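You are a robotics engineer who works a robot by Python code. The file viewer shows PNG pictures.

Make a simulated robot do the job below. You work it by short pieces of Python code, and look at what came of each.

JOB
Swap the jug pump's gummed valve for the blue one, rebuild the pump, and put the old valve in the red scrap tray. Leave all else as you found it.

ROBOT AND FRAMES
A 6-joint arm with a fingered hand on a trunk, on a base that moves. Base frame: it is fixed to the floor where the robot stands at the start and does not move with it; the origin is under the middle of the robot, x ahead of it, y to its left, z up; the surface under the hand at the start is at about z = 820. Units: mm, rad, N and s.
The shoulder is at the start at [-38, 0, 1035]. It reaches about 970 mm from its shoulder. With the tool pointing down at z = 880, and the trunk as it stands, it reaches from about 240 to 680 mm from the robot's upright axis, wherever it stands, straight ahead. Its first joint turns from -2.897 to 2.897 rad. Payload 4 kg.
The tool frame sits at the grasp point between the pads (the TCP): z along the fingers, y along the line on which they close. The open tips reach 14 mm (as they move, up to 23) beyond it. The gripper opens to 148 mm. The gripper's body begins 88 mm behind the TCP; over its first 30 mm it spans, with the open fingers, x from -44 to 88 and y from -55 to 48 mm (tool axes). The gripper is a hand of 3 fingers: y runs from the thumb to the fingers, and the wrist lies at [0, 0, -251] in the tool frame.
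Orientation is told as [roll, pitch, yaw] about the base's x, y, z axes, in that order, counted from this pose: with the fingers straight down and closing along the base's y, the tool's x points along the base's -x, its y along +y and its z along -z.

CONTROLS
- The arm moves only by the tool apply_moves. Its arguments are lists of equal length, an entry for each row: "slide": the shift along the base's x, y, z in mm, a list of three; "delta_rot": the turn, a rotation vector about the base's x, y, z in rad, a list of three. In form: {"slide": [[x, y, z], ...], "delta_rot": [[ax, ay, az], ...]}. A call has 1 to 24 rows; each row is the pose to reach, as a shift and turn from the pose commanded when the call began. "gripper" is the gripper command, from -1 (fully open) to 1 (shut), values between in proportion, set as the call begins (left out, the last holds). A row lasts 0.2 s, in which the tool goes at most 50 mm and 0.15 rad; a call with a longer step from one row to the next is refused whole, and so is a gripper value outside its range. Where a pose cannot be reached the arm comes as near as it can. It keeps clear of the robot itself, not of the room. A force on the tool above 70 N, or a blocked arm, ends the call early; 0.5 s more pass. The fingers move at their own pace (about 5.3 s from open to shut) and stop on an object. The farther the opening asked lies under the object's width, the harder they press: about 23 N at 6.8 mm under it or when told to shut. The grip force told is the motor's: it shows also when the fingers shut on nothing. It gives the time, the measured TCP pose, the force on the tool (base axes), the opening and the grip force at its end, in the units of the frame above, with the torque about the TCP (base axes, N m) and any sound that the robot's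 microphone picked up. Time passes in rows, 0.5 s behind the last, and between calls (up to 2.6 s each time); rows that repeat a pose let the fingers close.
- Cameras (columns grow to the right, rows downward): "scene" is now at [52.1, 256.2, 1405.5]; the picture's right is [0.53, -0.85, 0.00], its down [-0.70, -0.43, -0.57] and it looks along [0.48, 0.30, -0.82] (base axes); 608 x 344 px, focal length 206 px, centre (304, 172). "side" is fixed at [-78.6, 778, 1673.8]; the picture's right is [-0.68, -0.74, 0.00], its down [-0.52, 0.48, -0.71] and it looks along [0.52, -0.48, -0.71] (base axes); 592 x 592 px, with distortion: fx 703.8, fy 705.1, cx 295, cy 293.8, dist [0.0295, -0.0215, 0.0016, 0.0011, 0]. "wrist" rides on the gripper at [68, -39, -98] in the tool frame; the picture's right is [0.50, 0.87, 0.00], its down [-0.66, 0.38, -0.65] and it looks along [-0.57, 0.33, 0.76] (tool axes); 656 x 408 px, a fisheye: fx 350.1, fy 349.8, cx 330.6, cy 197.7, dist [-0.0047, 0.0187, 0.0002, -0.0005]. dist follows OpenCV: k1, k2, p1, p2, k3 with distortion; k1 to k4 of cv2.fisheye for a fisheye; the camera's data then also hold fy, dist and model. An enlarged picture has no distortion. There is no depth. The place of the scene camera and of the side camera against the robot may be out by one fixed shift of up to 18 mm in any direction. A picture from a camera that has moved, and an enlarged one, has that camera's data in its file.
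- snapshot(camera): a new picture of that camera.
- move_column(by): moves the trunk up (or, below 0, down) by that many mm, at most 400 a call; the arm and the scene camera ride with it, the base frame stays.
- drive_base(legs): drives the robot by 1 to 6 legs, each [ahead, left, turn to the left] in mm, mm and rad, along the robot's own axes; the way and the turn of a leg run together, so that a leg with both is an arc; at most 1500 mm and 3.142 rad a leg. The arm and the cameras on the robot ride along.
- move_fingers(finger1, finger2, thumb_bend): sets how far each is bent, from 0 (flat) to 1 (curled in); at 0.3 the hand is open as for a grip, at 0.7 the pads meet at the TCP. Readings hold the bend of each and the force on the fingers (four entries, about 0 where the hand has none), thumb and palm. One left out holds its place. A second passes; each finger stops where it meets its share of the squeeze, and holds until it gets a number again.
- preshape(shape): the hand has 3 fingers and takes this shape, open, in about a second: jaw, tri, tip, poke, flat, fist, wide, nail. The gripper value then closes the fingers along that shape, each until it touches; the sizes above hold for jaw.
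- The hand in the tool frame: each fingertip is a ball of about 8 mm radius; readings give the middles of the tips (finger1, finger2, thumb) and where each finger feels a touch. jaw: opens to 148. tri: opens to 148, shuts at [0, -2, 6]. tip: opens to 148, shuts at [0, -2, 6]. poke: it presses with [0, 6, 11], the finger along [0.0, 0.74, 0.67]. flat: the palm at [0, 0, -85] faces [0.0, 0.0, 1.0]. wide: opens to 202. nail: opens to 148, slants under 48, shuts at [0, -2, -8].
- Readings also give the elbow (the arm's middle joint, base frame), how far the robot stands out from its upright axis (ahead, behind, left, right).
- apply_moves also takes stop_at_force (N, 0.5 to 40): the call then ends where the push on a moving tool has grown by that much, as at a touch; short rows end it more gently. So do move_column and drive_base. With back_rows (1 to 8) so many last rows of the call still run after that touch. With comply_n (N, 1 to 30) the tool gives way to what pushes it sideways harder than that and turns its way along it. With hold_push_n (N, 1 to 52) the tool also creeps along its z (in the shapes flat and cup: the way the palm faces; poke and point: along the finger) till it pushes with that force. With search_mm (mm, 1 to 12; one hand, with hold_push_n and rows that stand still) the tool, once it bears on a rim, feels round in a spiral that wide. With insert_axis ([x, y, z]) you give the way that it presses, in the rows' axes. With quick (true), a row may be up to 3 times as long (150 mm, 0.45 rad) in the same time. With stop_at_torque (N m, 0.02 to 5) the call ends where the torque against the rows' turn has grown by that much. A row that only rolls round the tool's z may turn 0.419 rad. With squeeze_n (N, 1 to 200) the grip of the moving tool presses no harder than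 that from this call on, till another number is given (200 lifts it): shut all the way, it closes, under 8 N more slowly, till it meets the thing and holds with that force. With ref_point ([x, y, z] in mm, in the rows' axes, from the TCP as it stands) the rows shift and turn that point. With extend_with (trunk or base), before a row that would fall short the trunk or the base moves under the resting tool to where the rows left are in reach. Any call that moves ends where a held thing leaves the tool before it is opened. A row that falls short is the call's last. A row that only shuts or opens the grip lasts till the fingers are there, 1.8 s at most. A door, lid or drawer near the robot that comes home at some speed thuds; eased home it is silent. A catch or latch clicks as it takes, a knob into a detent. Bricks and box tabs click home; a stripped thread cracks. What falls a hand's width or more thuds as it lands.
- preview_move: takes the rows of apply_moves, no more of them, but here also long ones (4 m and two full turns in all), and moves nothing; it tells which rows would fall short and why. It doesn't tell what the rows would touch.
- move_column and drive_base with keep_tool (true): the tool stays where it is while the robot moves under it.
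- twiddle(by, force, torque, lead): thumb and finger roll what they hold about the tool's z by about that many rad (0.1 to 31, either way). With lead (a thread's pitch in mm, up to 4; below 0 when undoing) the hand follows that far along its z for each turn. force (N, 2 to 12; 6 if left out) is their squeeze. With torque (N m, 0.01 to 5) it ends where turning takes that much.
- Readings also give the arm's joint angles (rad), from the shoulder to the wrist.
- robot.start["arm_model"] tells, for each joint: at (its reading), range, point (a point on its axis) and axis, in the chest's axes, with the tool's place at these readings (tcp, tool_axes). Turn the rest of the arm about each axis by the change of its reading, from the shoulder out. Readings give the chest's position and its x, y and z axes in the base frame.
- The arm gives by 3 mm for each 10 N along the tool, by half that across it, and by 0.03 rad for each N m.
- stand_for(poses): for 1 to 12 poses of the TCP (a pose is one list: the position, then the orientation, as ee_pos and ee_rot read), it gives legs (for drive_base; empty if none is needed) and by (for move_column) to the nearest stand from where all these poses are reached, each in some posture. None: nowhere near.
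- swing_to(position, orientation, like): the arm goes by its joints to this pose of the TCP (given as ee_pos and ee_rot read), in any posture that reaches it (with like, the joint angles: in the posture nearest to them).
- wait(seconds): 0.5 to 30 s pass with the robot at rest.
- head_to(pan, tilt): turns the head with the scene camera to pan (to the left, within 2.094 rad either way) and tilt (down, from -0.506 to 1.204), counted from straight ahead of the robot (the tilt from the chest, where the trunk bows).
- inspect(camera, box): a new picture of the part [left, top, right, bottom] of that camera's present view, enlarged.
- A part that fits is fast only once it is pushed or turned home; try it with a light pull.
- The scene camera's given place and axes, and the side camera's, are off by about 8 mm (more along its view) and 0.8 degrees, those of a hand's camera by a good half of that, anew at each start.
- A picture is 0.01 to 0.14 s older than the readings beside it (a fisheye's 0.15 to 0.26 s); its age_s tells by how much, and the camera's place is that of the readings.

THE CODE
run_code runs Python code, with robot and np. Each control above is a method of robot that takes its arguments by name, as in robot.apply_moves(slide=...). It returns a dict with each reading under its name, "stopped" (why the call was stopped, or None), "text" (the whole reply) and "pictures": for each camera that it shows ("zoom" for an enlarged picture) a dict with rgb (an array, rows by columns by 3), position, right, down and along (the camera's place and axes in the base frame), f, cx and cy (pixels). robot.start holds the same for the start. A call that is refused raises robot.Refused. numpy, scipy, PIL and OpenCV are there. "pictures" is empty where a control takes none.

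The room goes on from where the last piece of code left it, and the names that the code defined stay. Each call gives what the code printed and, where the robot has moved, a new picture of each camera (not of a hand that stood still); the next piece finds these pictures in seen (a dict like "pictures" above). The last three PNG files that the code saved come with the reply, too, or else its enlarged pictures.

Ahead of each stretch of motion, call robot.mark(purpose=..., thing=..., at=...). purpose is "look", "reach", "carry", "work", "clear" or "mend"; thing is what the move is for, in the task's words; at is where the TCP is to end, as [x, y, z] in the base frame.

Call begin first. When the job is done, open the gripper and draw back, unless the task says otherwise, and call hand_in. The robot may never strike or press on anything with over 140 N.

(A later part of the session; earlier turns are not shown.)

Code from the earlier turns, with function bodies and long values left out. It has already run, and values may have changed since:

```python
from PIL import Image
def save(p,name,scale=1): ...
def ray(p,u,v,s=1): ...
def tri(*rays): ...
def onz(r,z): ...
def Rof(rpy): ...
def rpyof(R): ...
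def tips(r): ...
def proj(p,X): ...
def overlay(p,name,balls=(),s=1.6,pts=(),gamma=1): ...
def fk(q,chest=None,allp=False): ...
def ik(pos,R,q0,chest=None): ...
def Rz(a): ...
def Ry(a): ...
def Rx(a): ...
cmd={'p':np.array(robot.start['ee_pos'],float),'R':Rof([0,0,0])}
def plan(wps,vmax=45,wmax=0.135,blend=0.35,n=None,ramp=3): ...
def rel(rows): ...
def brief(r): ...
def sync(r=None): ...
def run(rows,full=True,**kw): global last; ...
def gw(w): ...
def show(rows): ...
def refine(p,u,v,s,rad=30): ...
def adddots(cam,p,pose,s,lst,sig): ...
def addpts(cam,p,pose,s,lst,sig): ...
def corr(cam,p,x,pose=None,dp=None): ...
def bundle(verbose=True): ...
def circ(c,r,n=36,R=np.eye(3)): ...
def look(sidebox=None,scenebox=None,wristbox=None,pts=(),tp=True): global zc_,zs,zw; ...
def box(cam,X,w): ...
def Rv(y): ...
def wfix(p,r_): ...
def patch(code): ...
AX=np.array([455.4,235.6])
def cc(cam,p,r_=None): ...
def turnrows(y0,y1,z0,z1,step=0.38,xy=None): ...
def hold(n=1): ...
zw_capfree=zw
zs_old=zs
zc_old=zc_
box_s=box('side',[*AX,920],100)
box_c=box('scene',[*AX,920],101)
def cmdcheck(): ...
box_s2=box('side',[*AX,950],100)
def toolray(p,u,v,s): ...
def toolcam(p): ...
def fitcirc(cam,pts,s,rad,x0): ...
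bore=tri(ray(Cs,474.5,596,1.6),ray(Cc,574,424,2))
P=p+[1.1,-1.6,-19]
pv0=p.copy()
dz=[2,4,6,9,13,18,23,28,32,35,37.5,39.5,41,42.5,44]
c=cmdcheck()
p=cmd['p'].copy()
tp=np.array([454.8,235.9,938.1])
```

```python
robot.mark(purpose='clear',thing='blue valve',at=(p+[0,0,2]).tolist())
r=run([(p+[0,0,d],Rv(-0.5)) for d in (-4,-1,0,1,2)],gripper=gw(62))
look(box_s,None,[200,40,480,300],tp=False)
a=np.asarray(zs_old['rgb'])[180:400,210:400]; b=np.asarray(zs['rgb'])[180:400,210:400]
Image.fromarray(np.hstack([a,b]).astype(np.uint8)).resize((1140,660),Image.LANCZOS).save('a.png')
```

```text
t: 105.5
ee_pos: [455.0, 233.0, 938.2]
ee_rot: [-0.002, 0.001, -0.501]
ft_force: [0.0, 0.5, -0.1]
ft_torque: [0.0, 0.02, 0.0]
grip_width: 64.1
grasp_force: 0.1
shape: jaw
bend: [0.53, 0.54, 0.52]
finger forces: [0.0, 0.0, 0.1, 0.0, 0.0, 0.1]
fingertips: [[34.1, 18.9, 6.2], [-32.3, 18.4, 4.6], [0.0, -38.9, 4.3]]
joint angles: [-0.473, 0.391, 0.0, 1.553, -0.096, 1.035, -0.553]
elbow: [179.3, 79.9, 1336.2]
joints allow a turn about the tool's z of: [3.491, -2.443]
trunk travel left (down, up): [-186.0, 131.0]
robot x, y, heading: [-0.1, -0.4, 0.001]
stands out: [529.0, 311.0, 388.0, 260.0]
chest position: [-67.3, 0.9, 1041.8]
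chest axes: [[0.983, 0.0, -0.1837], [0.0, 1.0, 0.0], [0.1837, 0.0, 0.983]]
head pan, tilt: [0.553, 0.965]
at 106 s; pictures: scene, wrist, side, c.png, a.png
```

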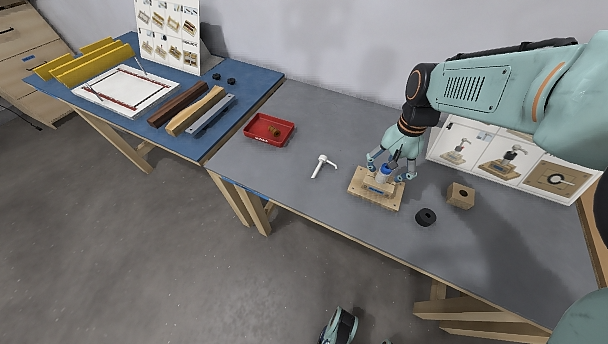

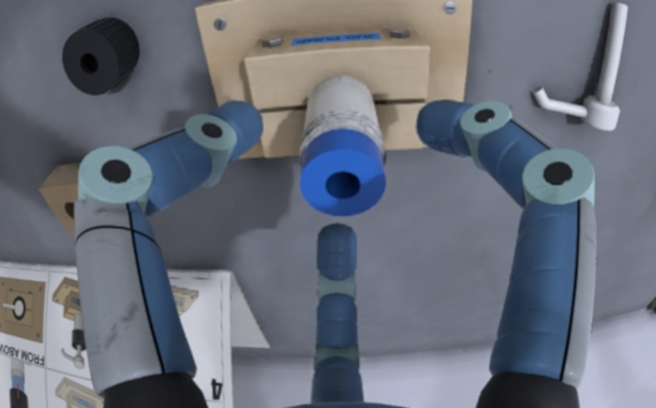

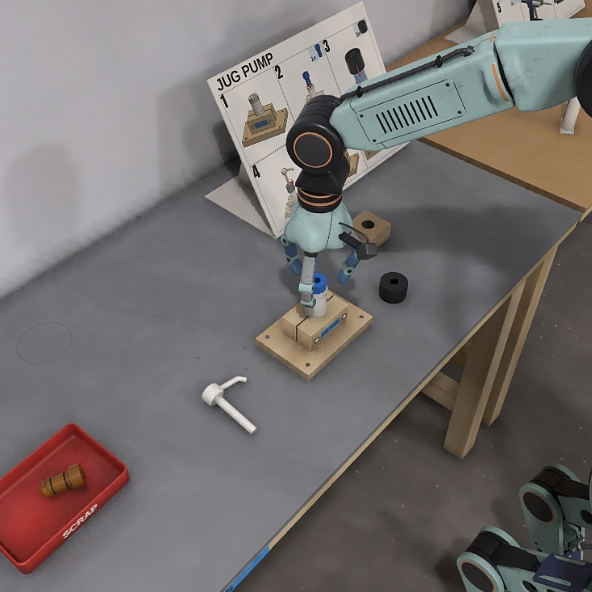

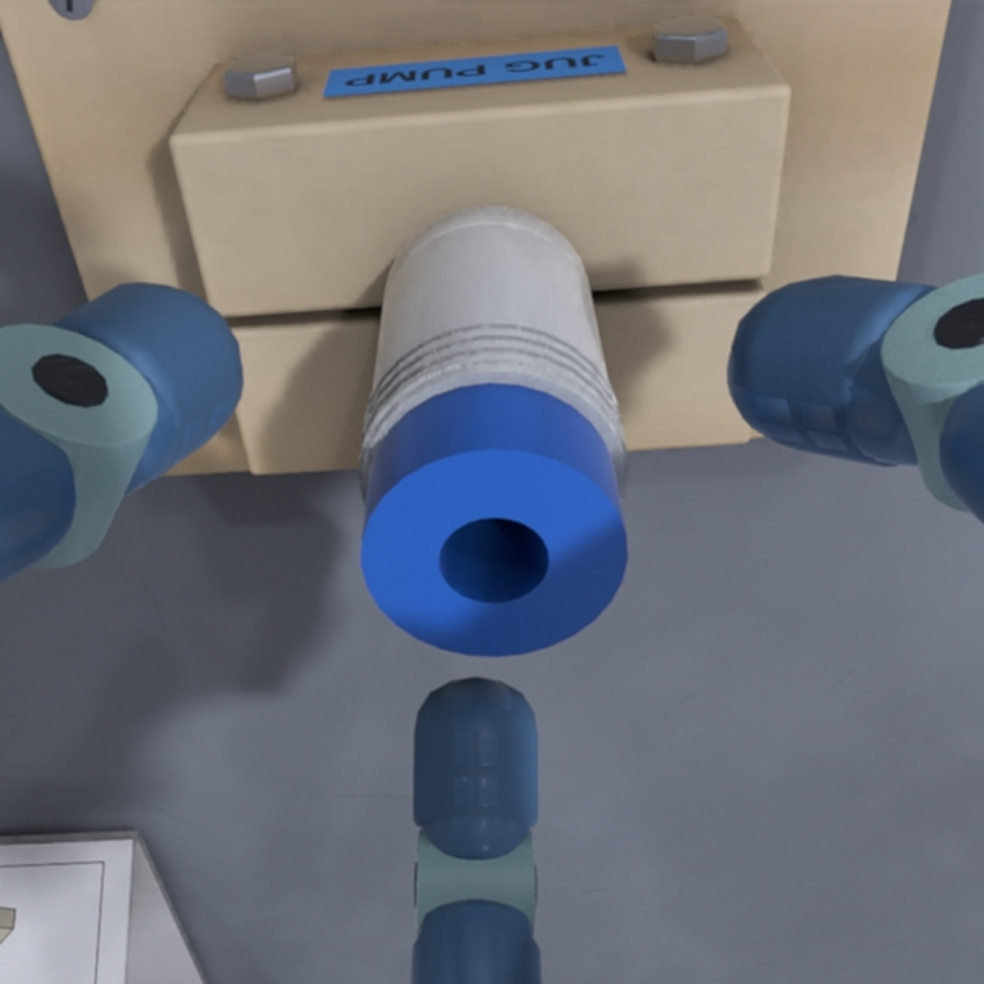

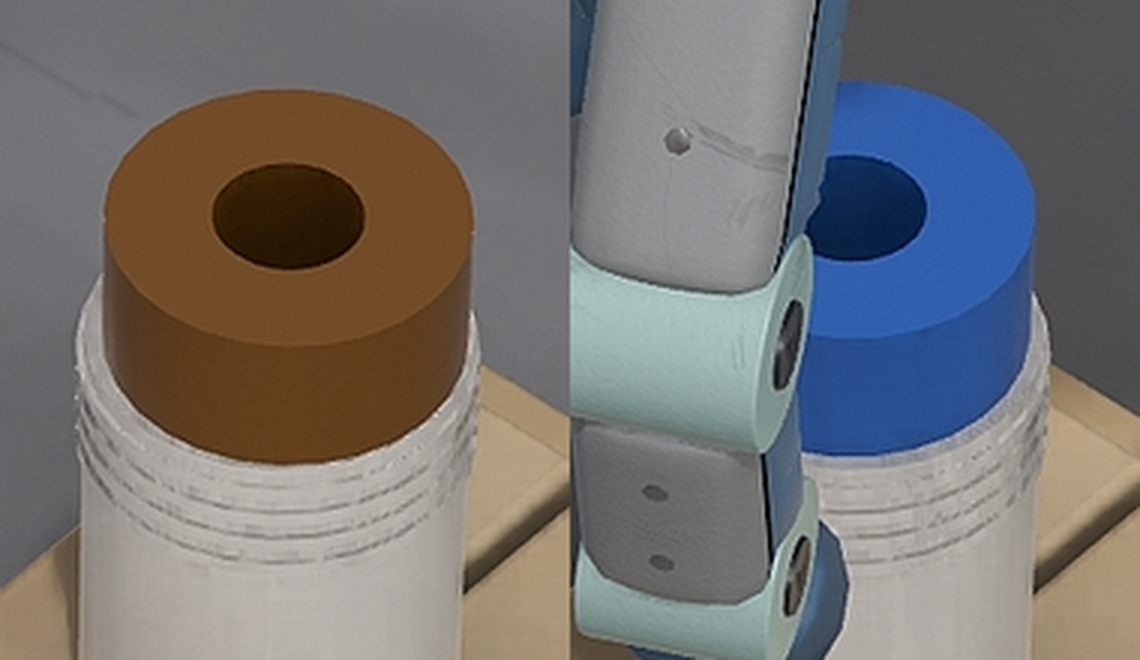

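```python
GC=np.array([429.7,75.6,837.3])
robot.mark(purpose='reach',thing='collar',at=GC.tolist())
p=cmd['p'].copy()
rows=plan([(p+[0,0,55],Rv(-0.35)),([430,76,965],Rv(1.0)),(GC+[0,0,35],Rv(1.4)),(GC,Rv(1.4))],vmax=36,wmax=0.14,blend=0.5); print(len(rows))
r=run(rows,False)
look(box_s,box_c,[200,40,480,300],tp=False)
overlay(toolcam(zw),'c.png',[],1.5,pts=circ([0,0,-10],23.2)+circ([0,0,-10],7.2))
```

```text
17
stopped None; t 109.4; ee_pos [428.9, 76.6, 836.6]; ee_rot [0.001, 0.0, 1.399]; ft_force [-0.5, -0.7, 0.8]; ft_torque [0.0, -0.01, 0.01]; grip_width 63.5; grasp_force 0.2; finger forces [0.0, 0.1, 0.0, 0.1, 0.0, 0.0]; fingertips [[34.1, 18.9, 6.2], [-32.3, 18.4, 4.6], [0.0, -38.9, 4.3]]; joint angles [-0.168, 0.372, 0.0, 1.922, -0.049, 0.668, -2.768];
at 109 s; pictures: scene, wrist, side, a.png, b.png, c.png
```

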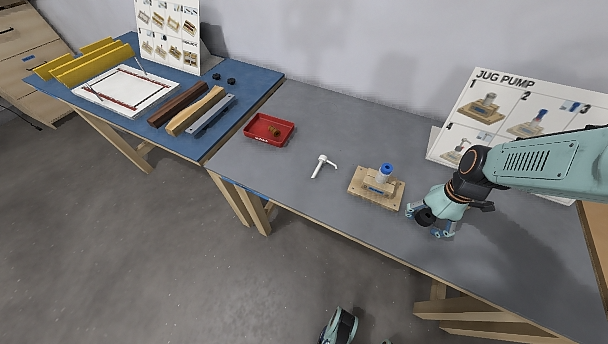

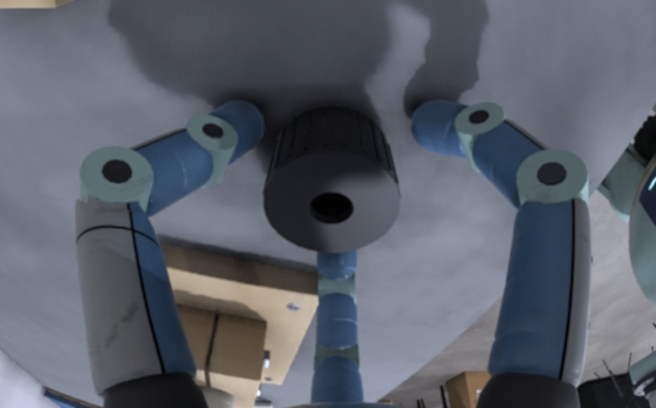

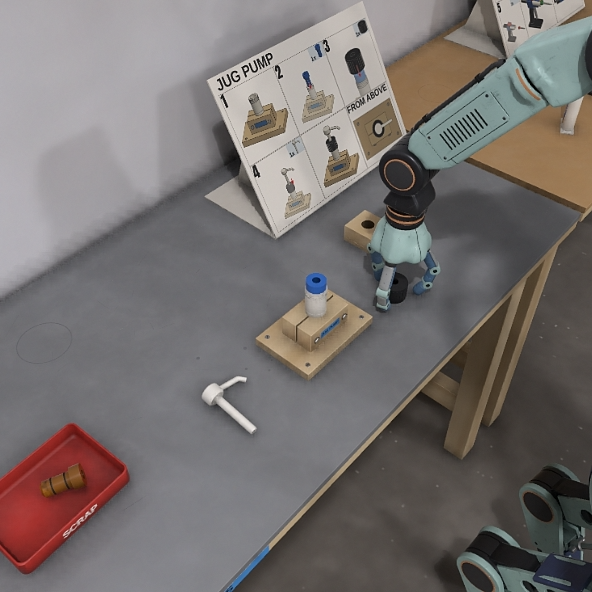

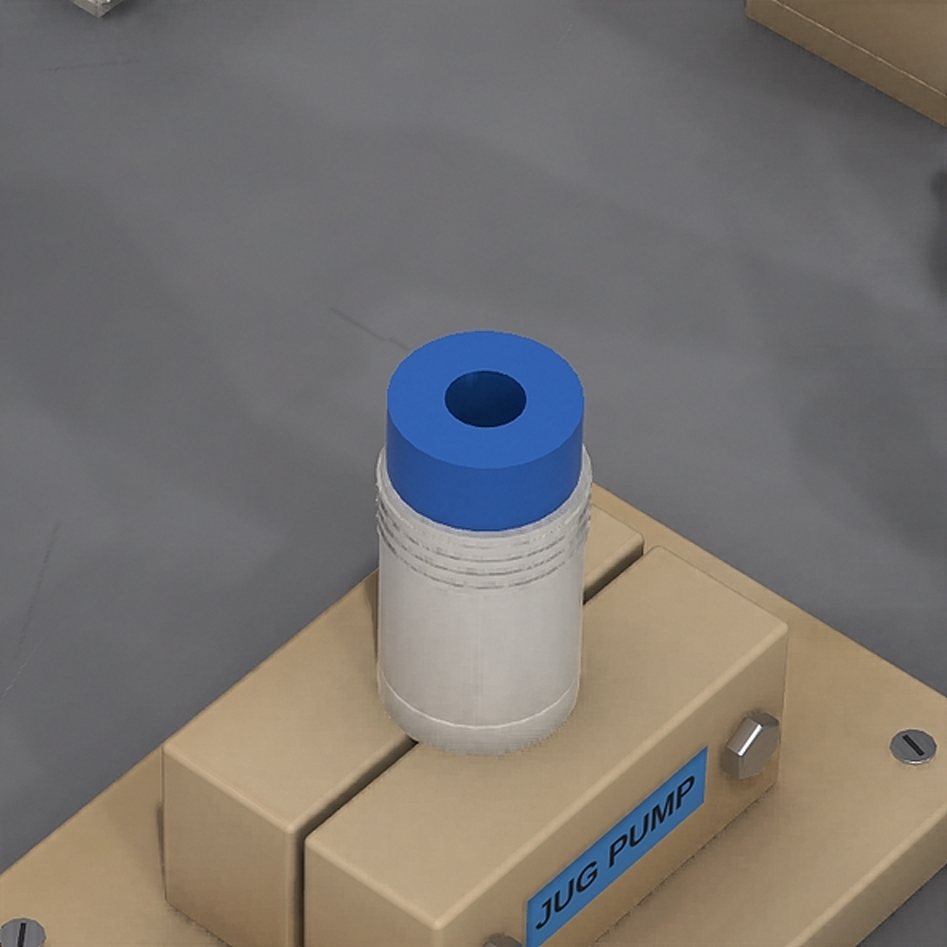

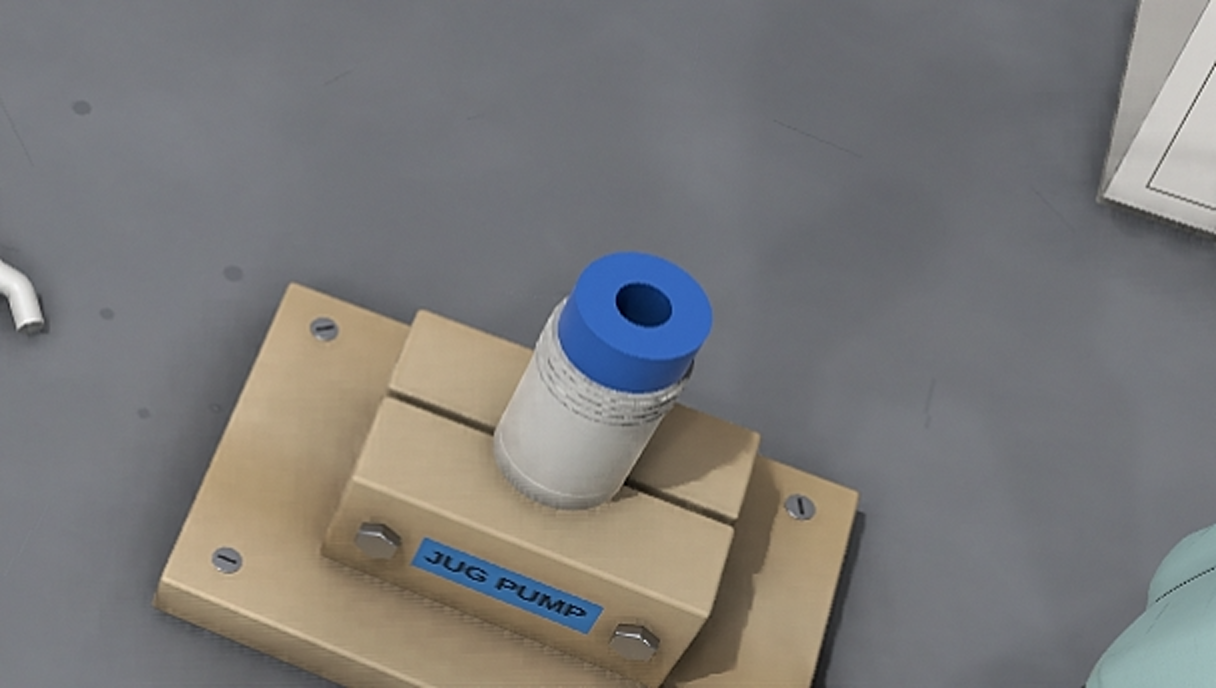

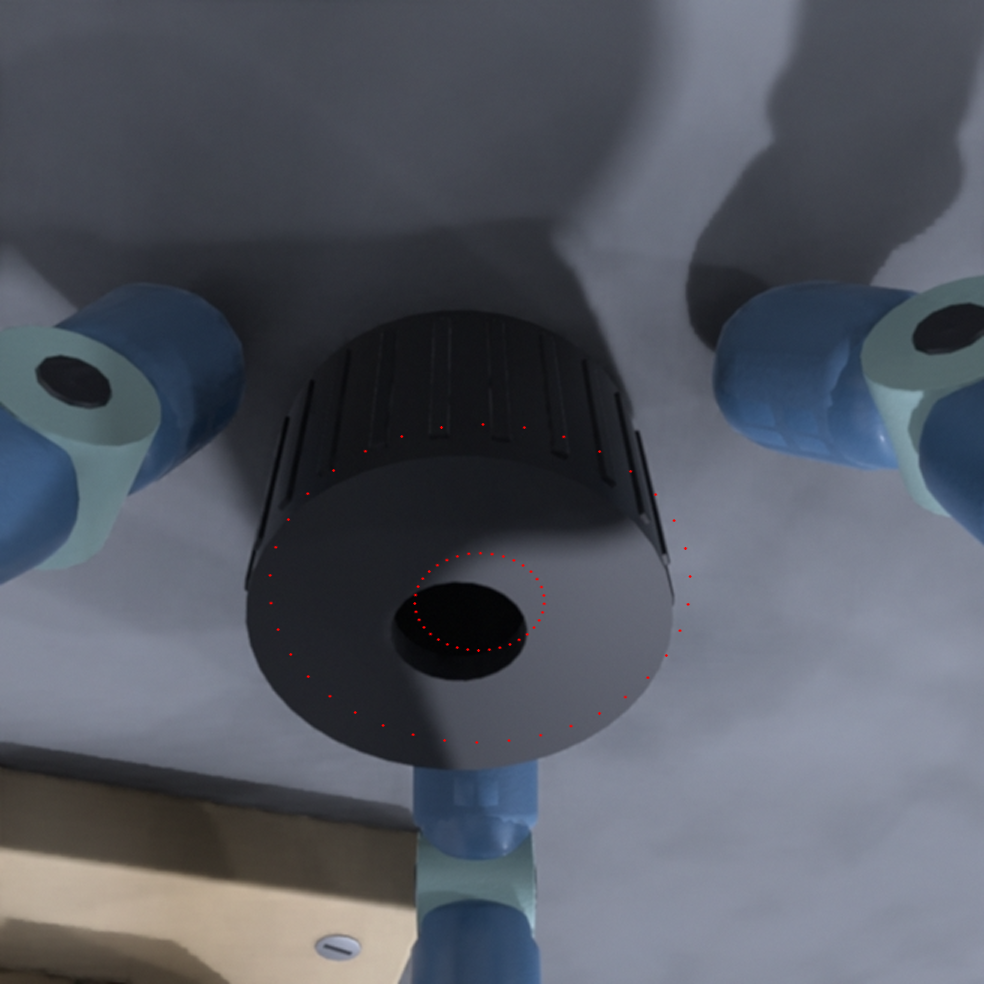

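```python
print('blue',tri(ray(cc('side',zs),485.5,399,1.6),ray(cc('scene',zc_old),643,304.5,2)))
ref=tri(toolray(zw_capfree,486,614,1.5),(np.zeros(3),np.array([0,0,1.]))); print('ref',ref)
f1=fitcirc(toolcam(zw_capfree),[(275,596),(697,596),(486,438),(486,753),(420,614),(553,614),(486,564),(486,664)],1.5,[23.2]*4+[7.3]*4,[0,0,-10,0,0])
f2=fitcirc(toolcam(zw),[(247,618),(674,612),(460,456),(460,770),(392,632),(527,631),(460,582),(460,681)],1.5,[23.2]*4+[7.3]*4,[0,0,-10,0,0]); print(f1,f2)
d=onz(toolray(zw,459.5,631.5,1.5),f2[0][2]-f1[0][2]+ref[0][2]); print(d)
sh=cmd['R']@(d-[0,0,-10.5]); print(sh)
if np.linalg.norm(sh)<6:
    p=cmd['p'].copy(); robot.mark(purpose='reach',thing='collar',at=(p+sh).tolist())
    r=run([(p+sh,cmd['R'])]*6,False,gripper=1)
    look(None,None,[200,40,480,300],tp=False)
    overlay(toolcam(zw),'c.png',[],1.5,pts=circ([0,0,-11.5],23.2)+circ([0,0,-11.5],7.2)+circ([0,0,18],23.2))
```

```text
blue (array([455.3, 235.6, 937.9]), [0.0, 0.0])
ref (array([  0.2,   0.3, -11.8]), [0.4, 0.4])
(array([ -0.013,   0.958, -11.56 ,  -0.017,  -0.038]), np.float64(0.19)) (array([ -2.049,  -1.332, -13.755,   0.017,   0.02 ]), np.float64(0.13))
[ -1.6  -1.6 -14. ]
[1.848667   1.30477214 3.5       ]
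stopped None; t 111.0; ee_pos [431.0, 77.3, 838.0]; ee_rot [-0.001, 0.0, 1.397]; ft_force [0.2, -0.3, -0.6]; ft_torque [0.02, 0.01, -0.03]; grip_width 40.2; grasp_force 23.4; finger forces [21.3, 20.5, 0.0, 0.0, 20.8, 0.0]; fingertips [[23.4, 14.5, 6.0], [-23.3, 13.9, 4.7], [-0.5, -27.4, 4.8]]; joint angles [-0.169, 0.368, 0.0, 1.913, -0.049, 0.679, -2.765];
at 111 s; pictures: scene, wrist, side, c.png
```

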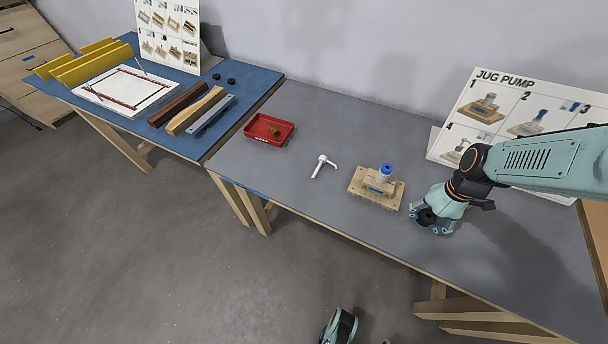

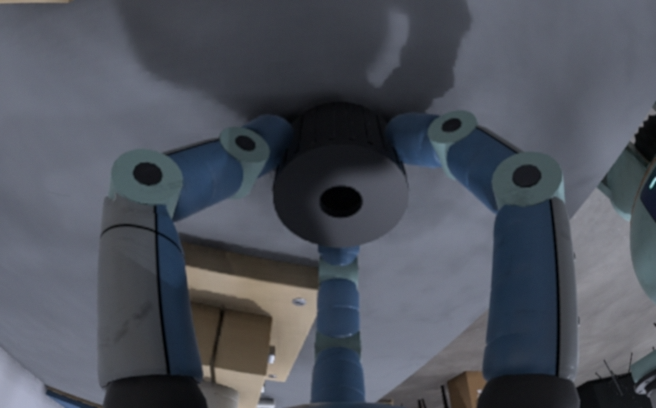

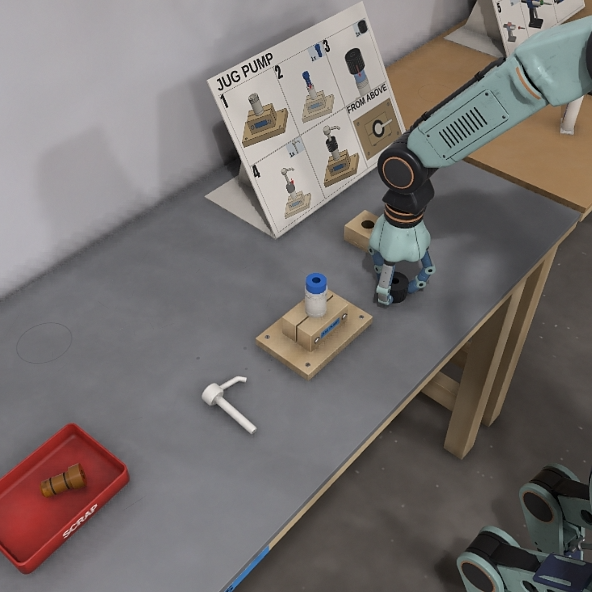

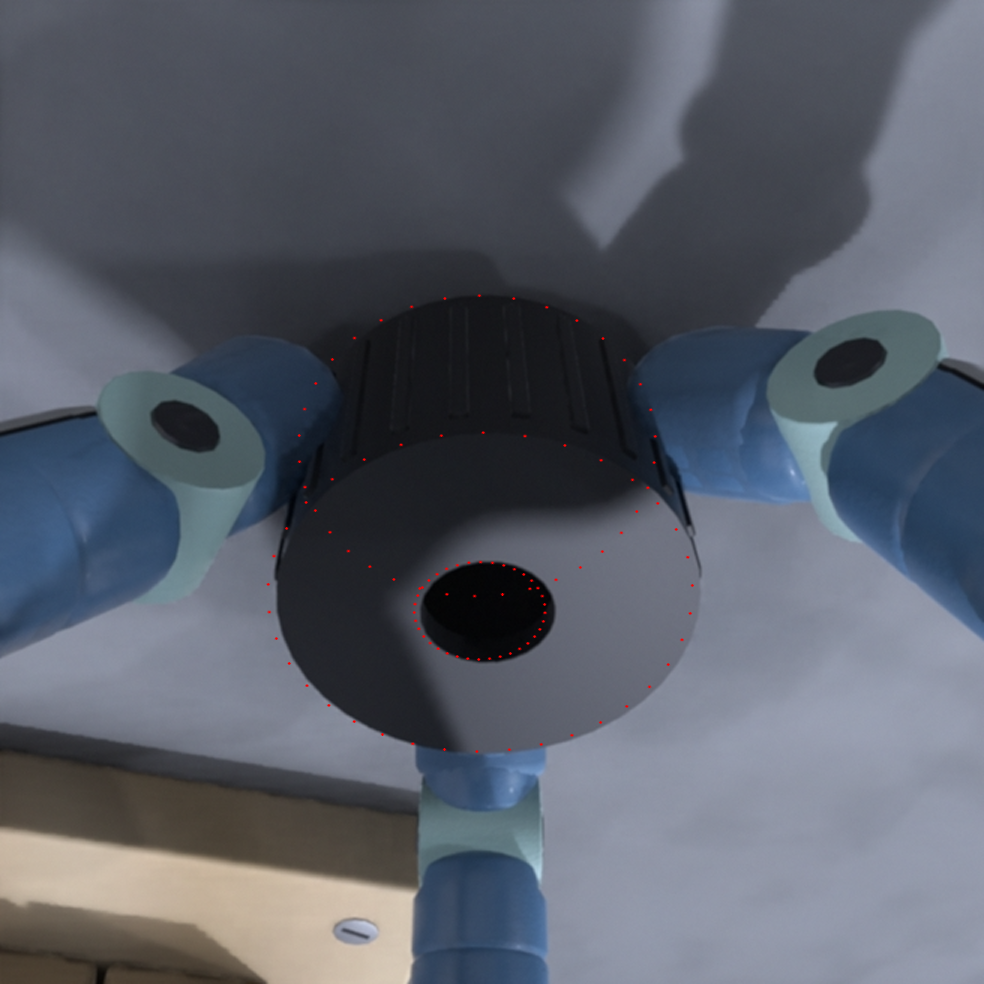

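```python
P=np.array([*AX,964.])
robot.mark(purpose='carry',thing='collar',at=P.tolist())
p=cmd['p'].copy()
rows=plan([(p+[0,0,145],Rv(1.5)),(P+[0,0,30],Rv(1.8)),(P,Rv(1.8))],vmax=36,blend=0.6)
r=run(rows+[rows[-1]],False)
look(box_s2,box('scene',[*AX,950],101),[200,40,480,300],tp=False)
tp=np.array([454.8,235.9,976.5])
M=circ(tp,23.2)+circ(tp,7.3)+circ(tp-[0,0,29.5],23.2)
overlay(cc('side',zs),'a.png',[],1.6,pts=M,gamma=0.7); overlay(cc('scene',zc_),'b.png',[],2,pts=M,gamma=0.7)
```

```text
stopped None; t 113.6; ee_pos [453.9, 238.0, 963.9]; ee_rot [0.003, 0.005, 1.794]; ft_force [-0.4, -0.6, 0.4]; ft_torque [0.0, -0.03, -0.01]; grip_width 40.6; grasp_force 23.4; finger forces [20.9, 21.1, 0.1, 0.0, 21.1, 0.1]; fingertips [[23.4, 14.5, 6.0], [-23.3, 13.9, 4.7], [-0.5, -27.4, 4.8]]; joint angles [-0.487, 0.367, 0.0, 1.513, -0.101, 1.103, -2.841];
at 114 s; pictures: scene, wrist, side, c.png, a.png, b.png
```

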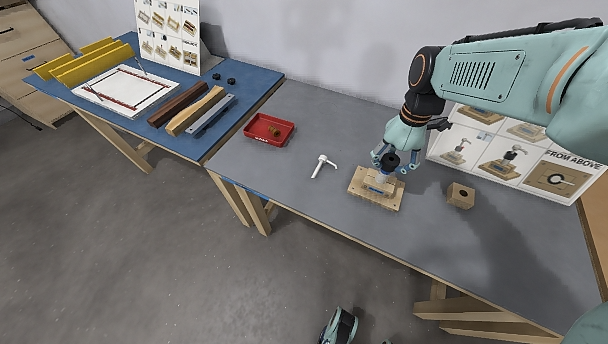

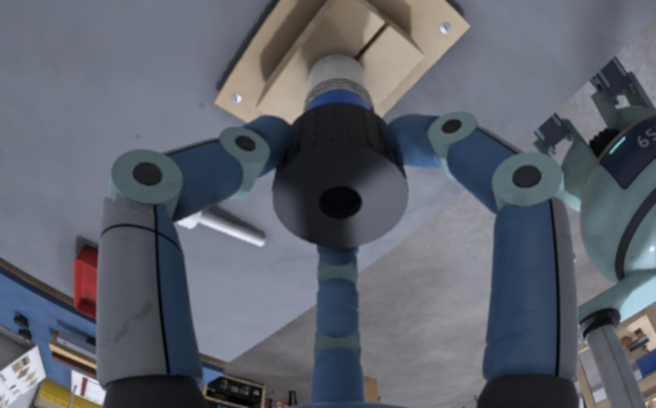

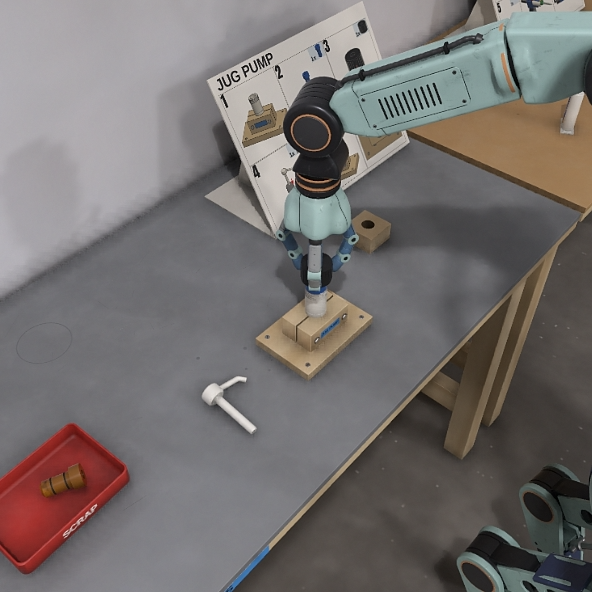

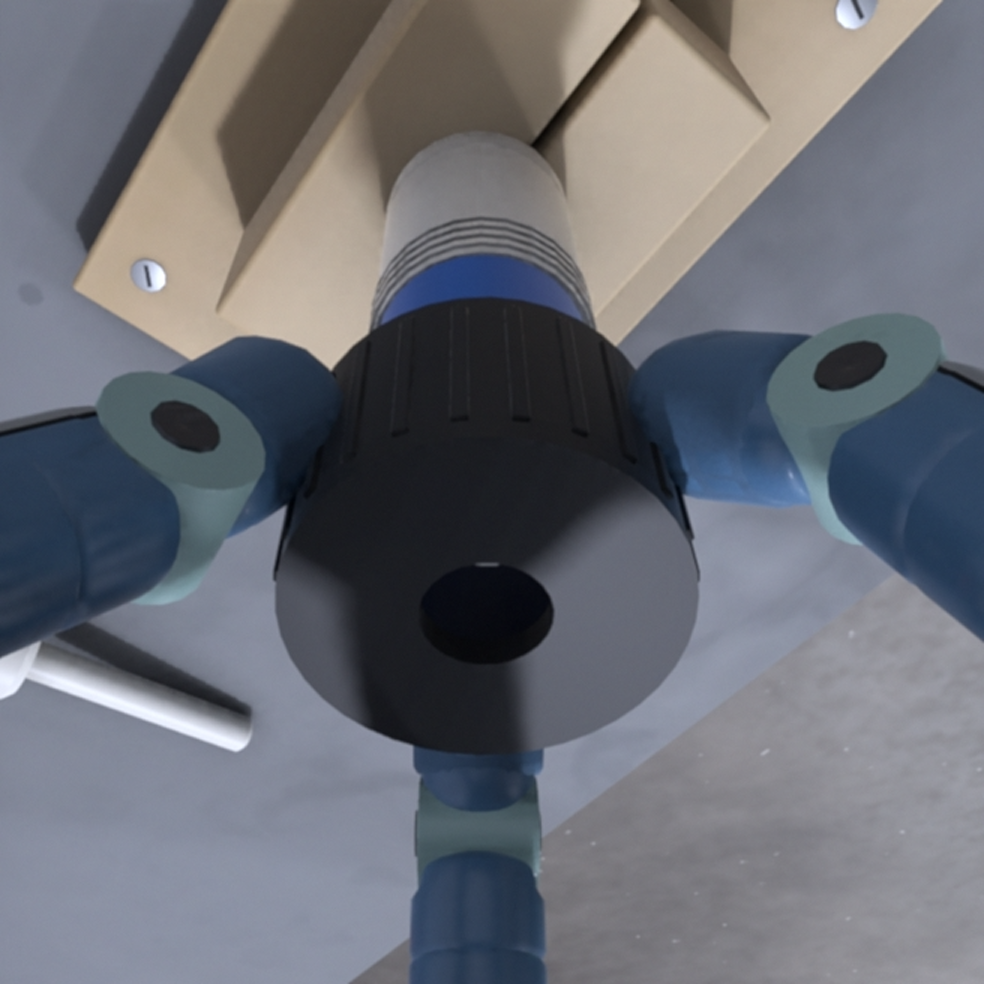

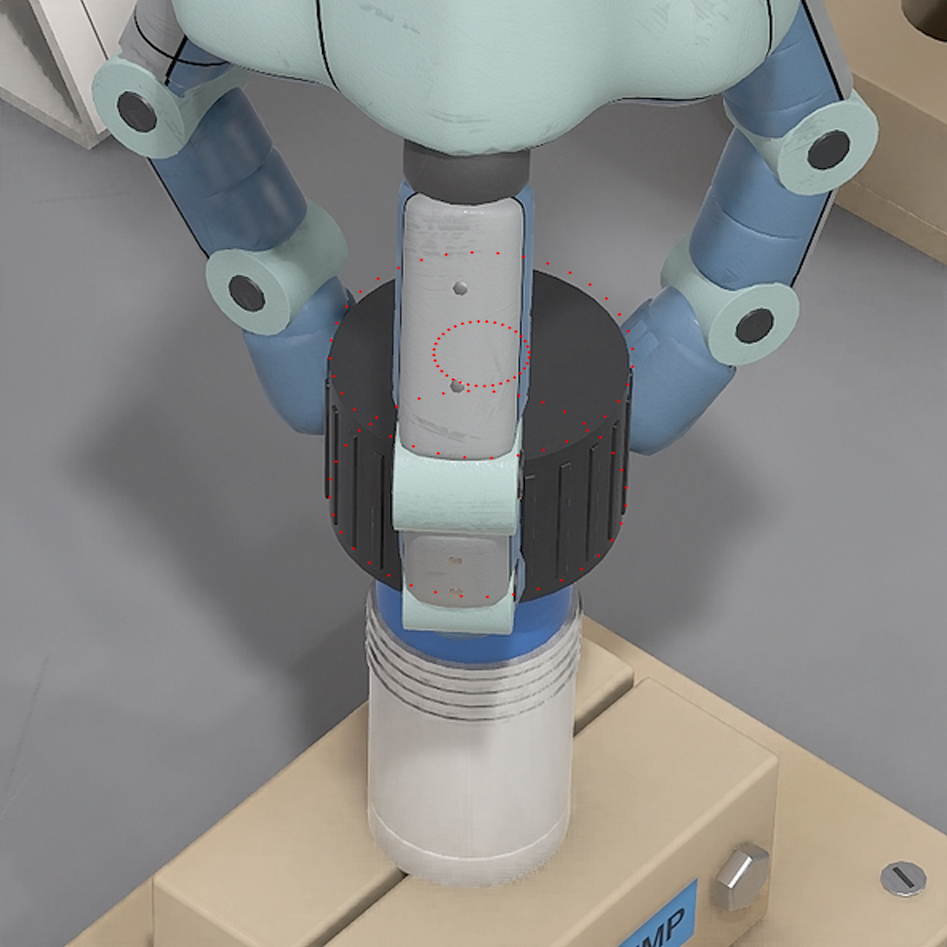

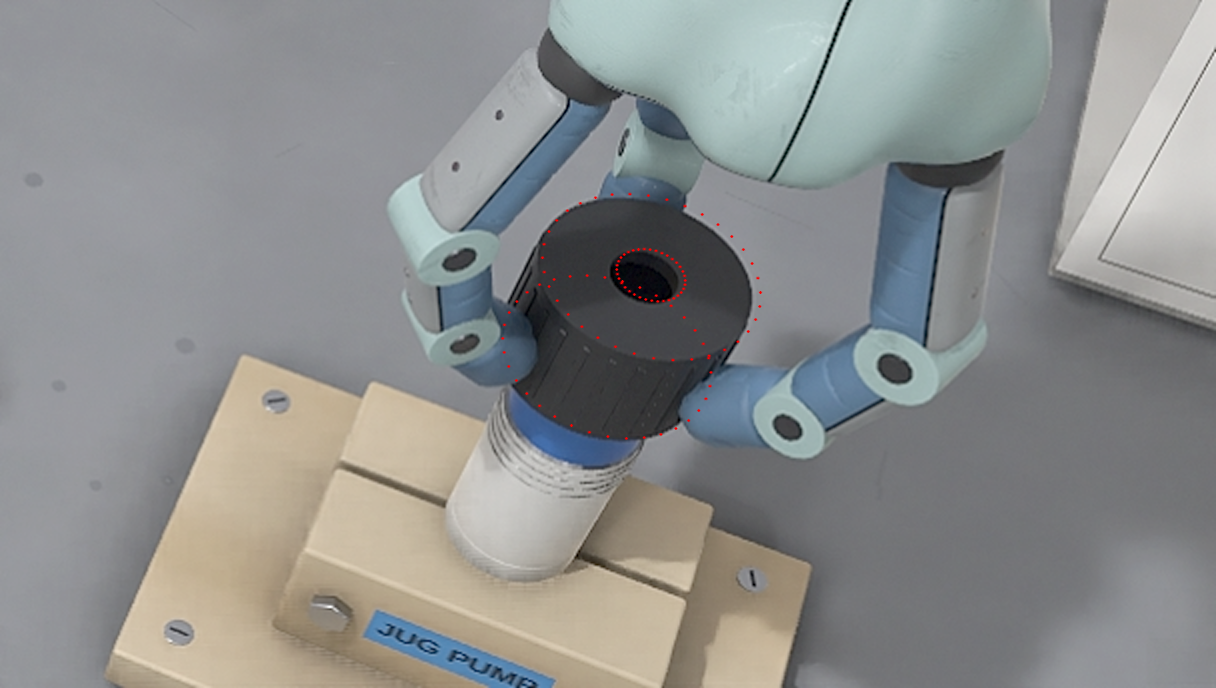

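```python
ct=tri(ray(cc('side',zs),479,361,1.6),ray(cc('scene',zc_),644.5,277.5,2)); print(ct)
dxy=np.array([455.0,235.8])-ct[0][:2]; print(dxy)
p=cmd['p'].copy(); XYs=p[:2]+dxy
robot.mark(purpose='carry',thing='collar',at=[*XYs,939.5])
r=run([(np.array([*XYs,z]),Rv(1.8)) for z in (962,959,955,951,947,944,942,940.5,939,937.5,936,934.5)],stop_at_force=5)
look(box('side',[*AX,930],100),box('scene',[*AX,950],101),None,tp=False)
tp=np.array([455.0,235.8,950.5])
M=circ(tp,23.2)+circ(tp,7.3)+circ(tp-[0,0,29.5],23.2)
overlay(cc('side',zs),'a.png',[],1.6,pts=M,gamma=0.7); overlay(cc('scene',zc_),'b.png',[],2,pts=M,gamma=0.7)
```

```text
(array([454.4, 236.7, 975.5]), [0.1, 0.1])
[ 0.6 -0.9]
t: 116.1
ee_pos: [455.1, 235.7, 942.0]
ee_rot: [0.001, 0.003, 1.794]
ft_force: [0.6, -0.3, 1.5]
ft_torque: [0.05, 0.0, -0.01]
grip_width: 40.9
grasp_force: 23.2
shape: jaw
bend: [0.6, 0.6, 0.59]
finger forces: [21.3, 21.8, 0.0, 0.1, 22.1, 0.0]
fingertips: [[23.4, 14.5, 6.0], [-23.3, 13.9, 4.7], [-0.5, -27.4, 4.8]]
touch: [[19.7, 10.0, 4.9], [-19.1, 12.5, 4.4], [-1.1, -22.5, 4.6]]
joint angles: [-0.476, 0.389, 0.0, 1.545, -0.099, 1.049, -2.847]
elbow: [179.0, 78.6, 1330.6]
joints allow a turn about the tool's z of: [5.76, -0.175]
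trunk travel left (down, up): [-186.0, 131.0]
robot x, y, heading: [-0.1, -0.4, 0.001]
stands out: [532.0, 311.0, 387.0, 260.0]
chest position: [-67.3, 0.8, 1041.8]
chest axes: [[0.983, 0.0, -0.1837], [0.0, 1.0, 0.0001], [0.1837, -0.0001, 0.983]]
head pan, tilt: [0.553, 0.965]
stopped in row 10: the force on the tool changed by as much as was asked; the commanded pose now lies on the row's line, as far along as the tool got
at 116 s; pictures: scene, wrist, side, a.png, b.png
```

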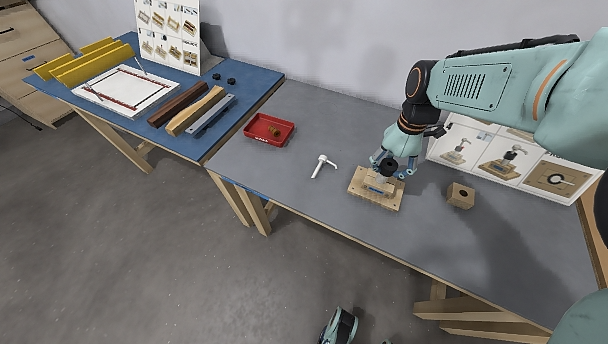

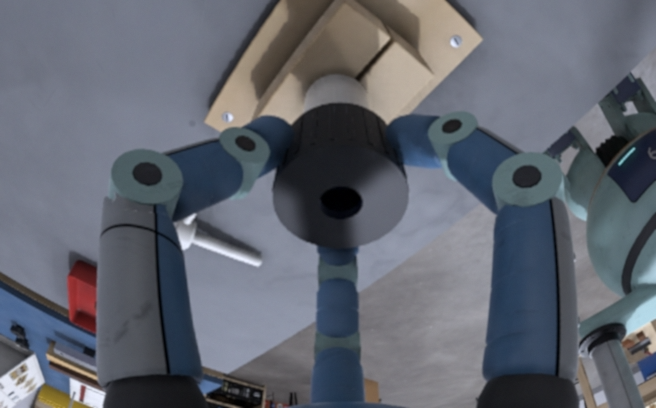

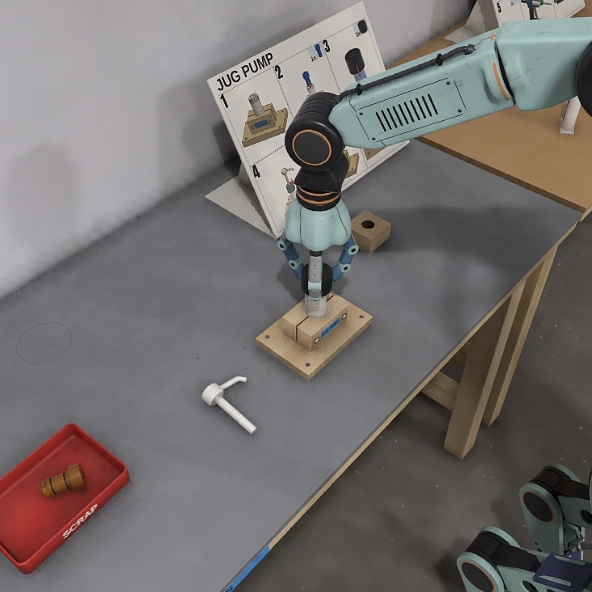

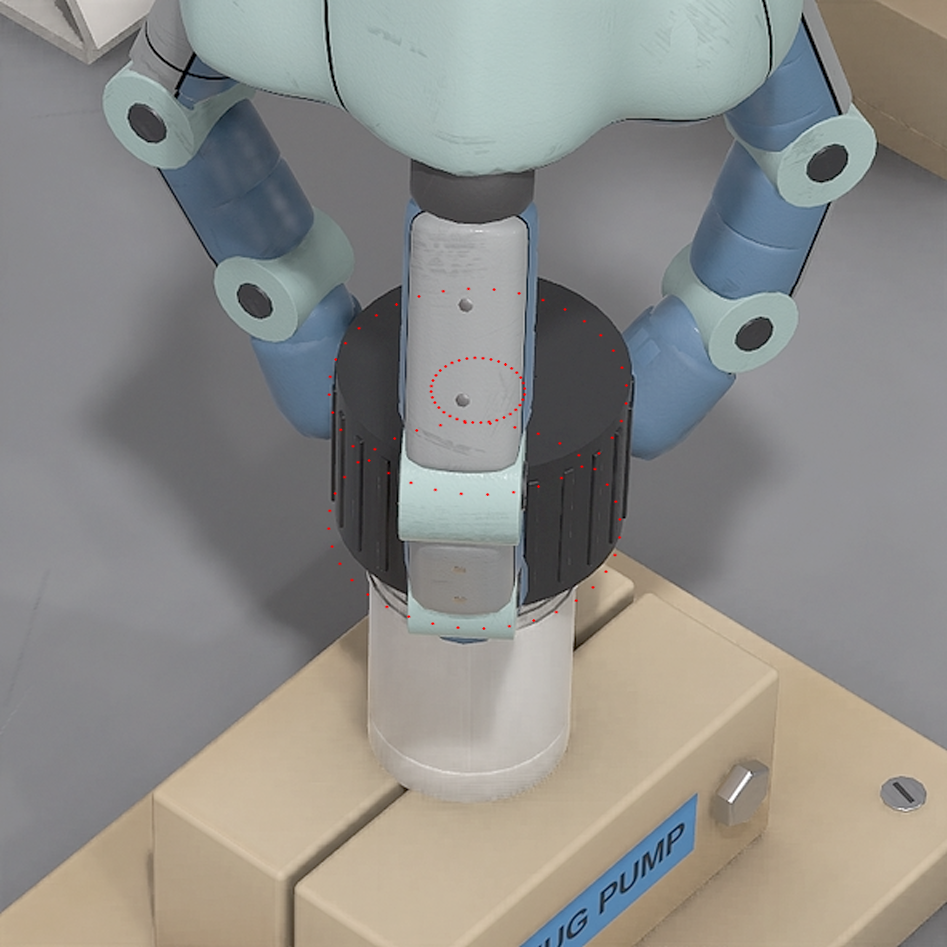

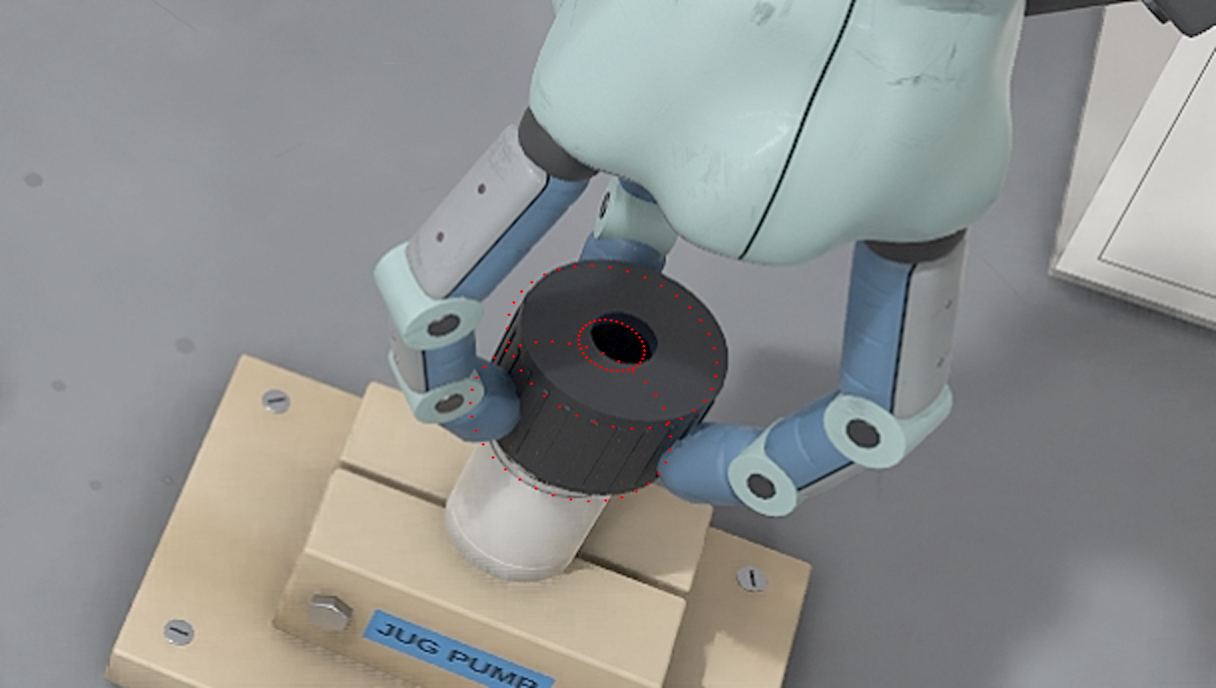

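```python
ct=tri(ray(cc('side',zs),484,372,1.6),ray(cc('scene',zc_),624,338,2)); print(ct)
cmd['R']=Rv(1.8); c=cmdcheck(); print(c); cmd['p']=np.array([*XYs,c[2]])
dxy=np.array([455.0,235.8])-ct[0][:2]; print(dxy)
XYs=XYs+dxy; z0=cmd['p'][2]
robot.mark(purpose='carry',thing='collar',at=[*XYs,z0-3])
r=run([(np.array([*XYs,z0+d]),Rv(1.8)) for d in (0.8,0.3,-1,-2.2,-3.4,-4.6,-5.8,-7)],stop_at_force=5)
look(box('side',[*AX,930],100),box('scene',[*AX,950],101),None,tp=False)
overlay(cc('side',zs),'a.png',[],1.6,pts=M,gamma=0.7); overlay(cc('scene',zc_),'b.png',[],2,pts=M,gamma=0.7)
```

```text
(array([455.5, 234.1, 953.2]), [0.3, 0.3])
[455.7 235.3 942.2]
[-0.5  1.7]
t: 118.3
ee_pos: [456.0, 236.2, 939.1]
ee_rot: [0.001, 0.003, 1.794]
ft_force: [0.7, -0.9, 0.3]
ft_torque: [0.06, 0.0, 0.03]
grip_width: 40.8
grasp_force: 22.9
shape: jaw
bend: [0.6, 0.6, 0.59]
finger forces: [22.2, 22.5, 0.0, 0.0, 22.1, 0.1]
fingertips: [[23.4, 14.5, 6.0], [-23.3, 13.9, 4.7], [-0.5, -27.4, 4.8]]
touch: [[20.6, 11.1, 5.2], [-18.6, 11.9, 4.8], [-1.0, -22.2, 4.8]]
joint angles: [-0.48, 0.393, 0.0, 1.546, -0.101, 1.042, -2.843]
elbow: [180.2, 80.4, 1331.5]
joints allow a turn about the tool's z of: [5.76, -0.175]
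trunk travel left (down, up): [-186.0, 131.0]
robot x, y, heading: [-0.1, -0.4, 0.001]
stands out: [532.0, 311.0, 387.0, 260.0]
chest position: [-67.3, 0.8, 1041.8]
chest axes: [[0.983, 0.0001, -0.1837], [-0.0001, 1.0, 0.0001], [0.1837, -0.0001, 0.983]]
head pan, tilt: [0.553, 0.965]
stopped in row 8: the force on the tool changed by as much as was asked; the commanded pose now lies on the row's line, as far along as the tool got
at 118 s; pictures: scene, wrist, side, a.png, b.png
```

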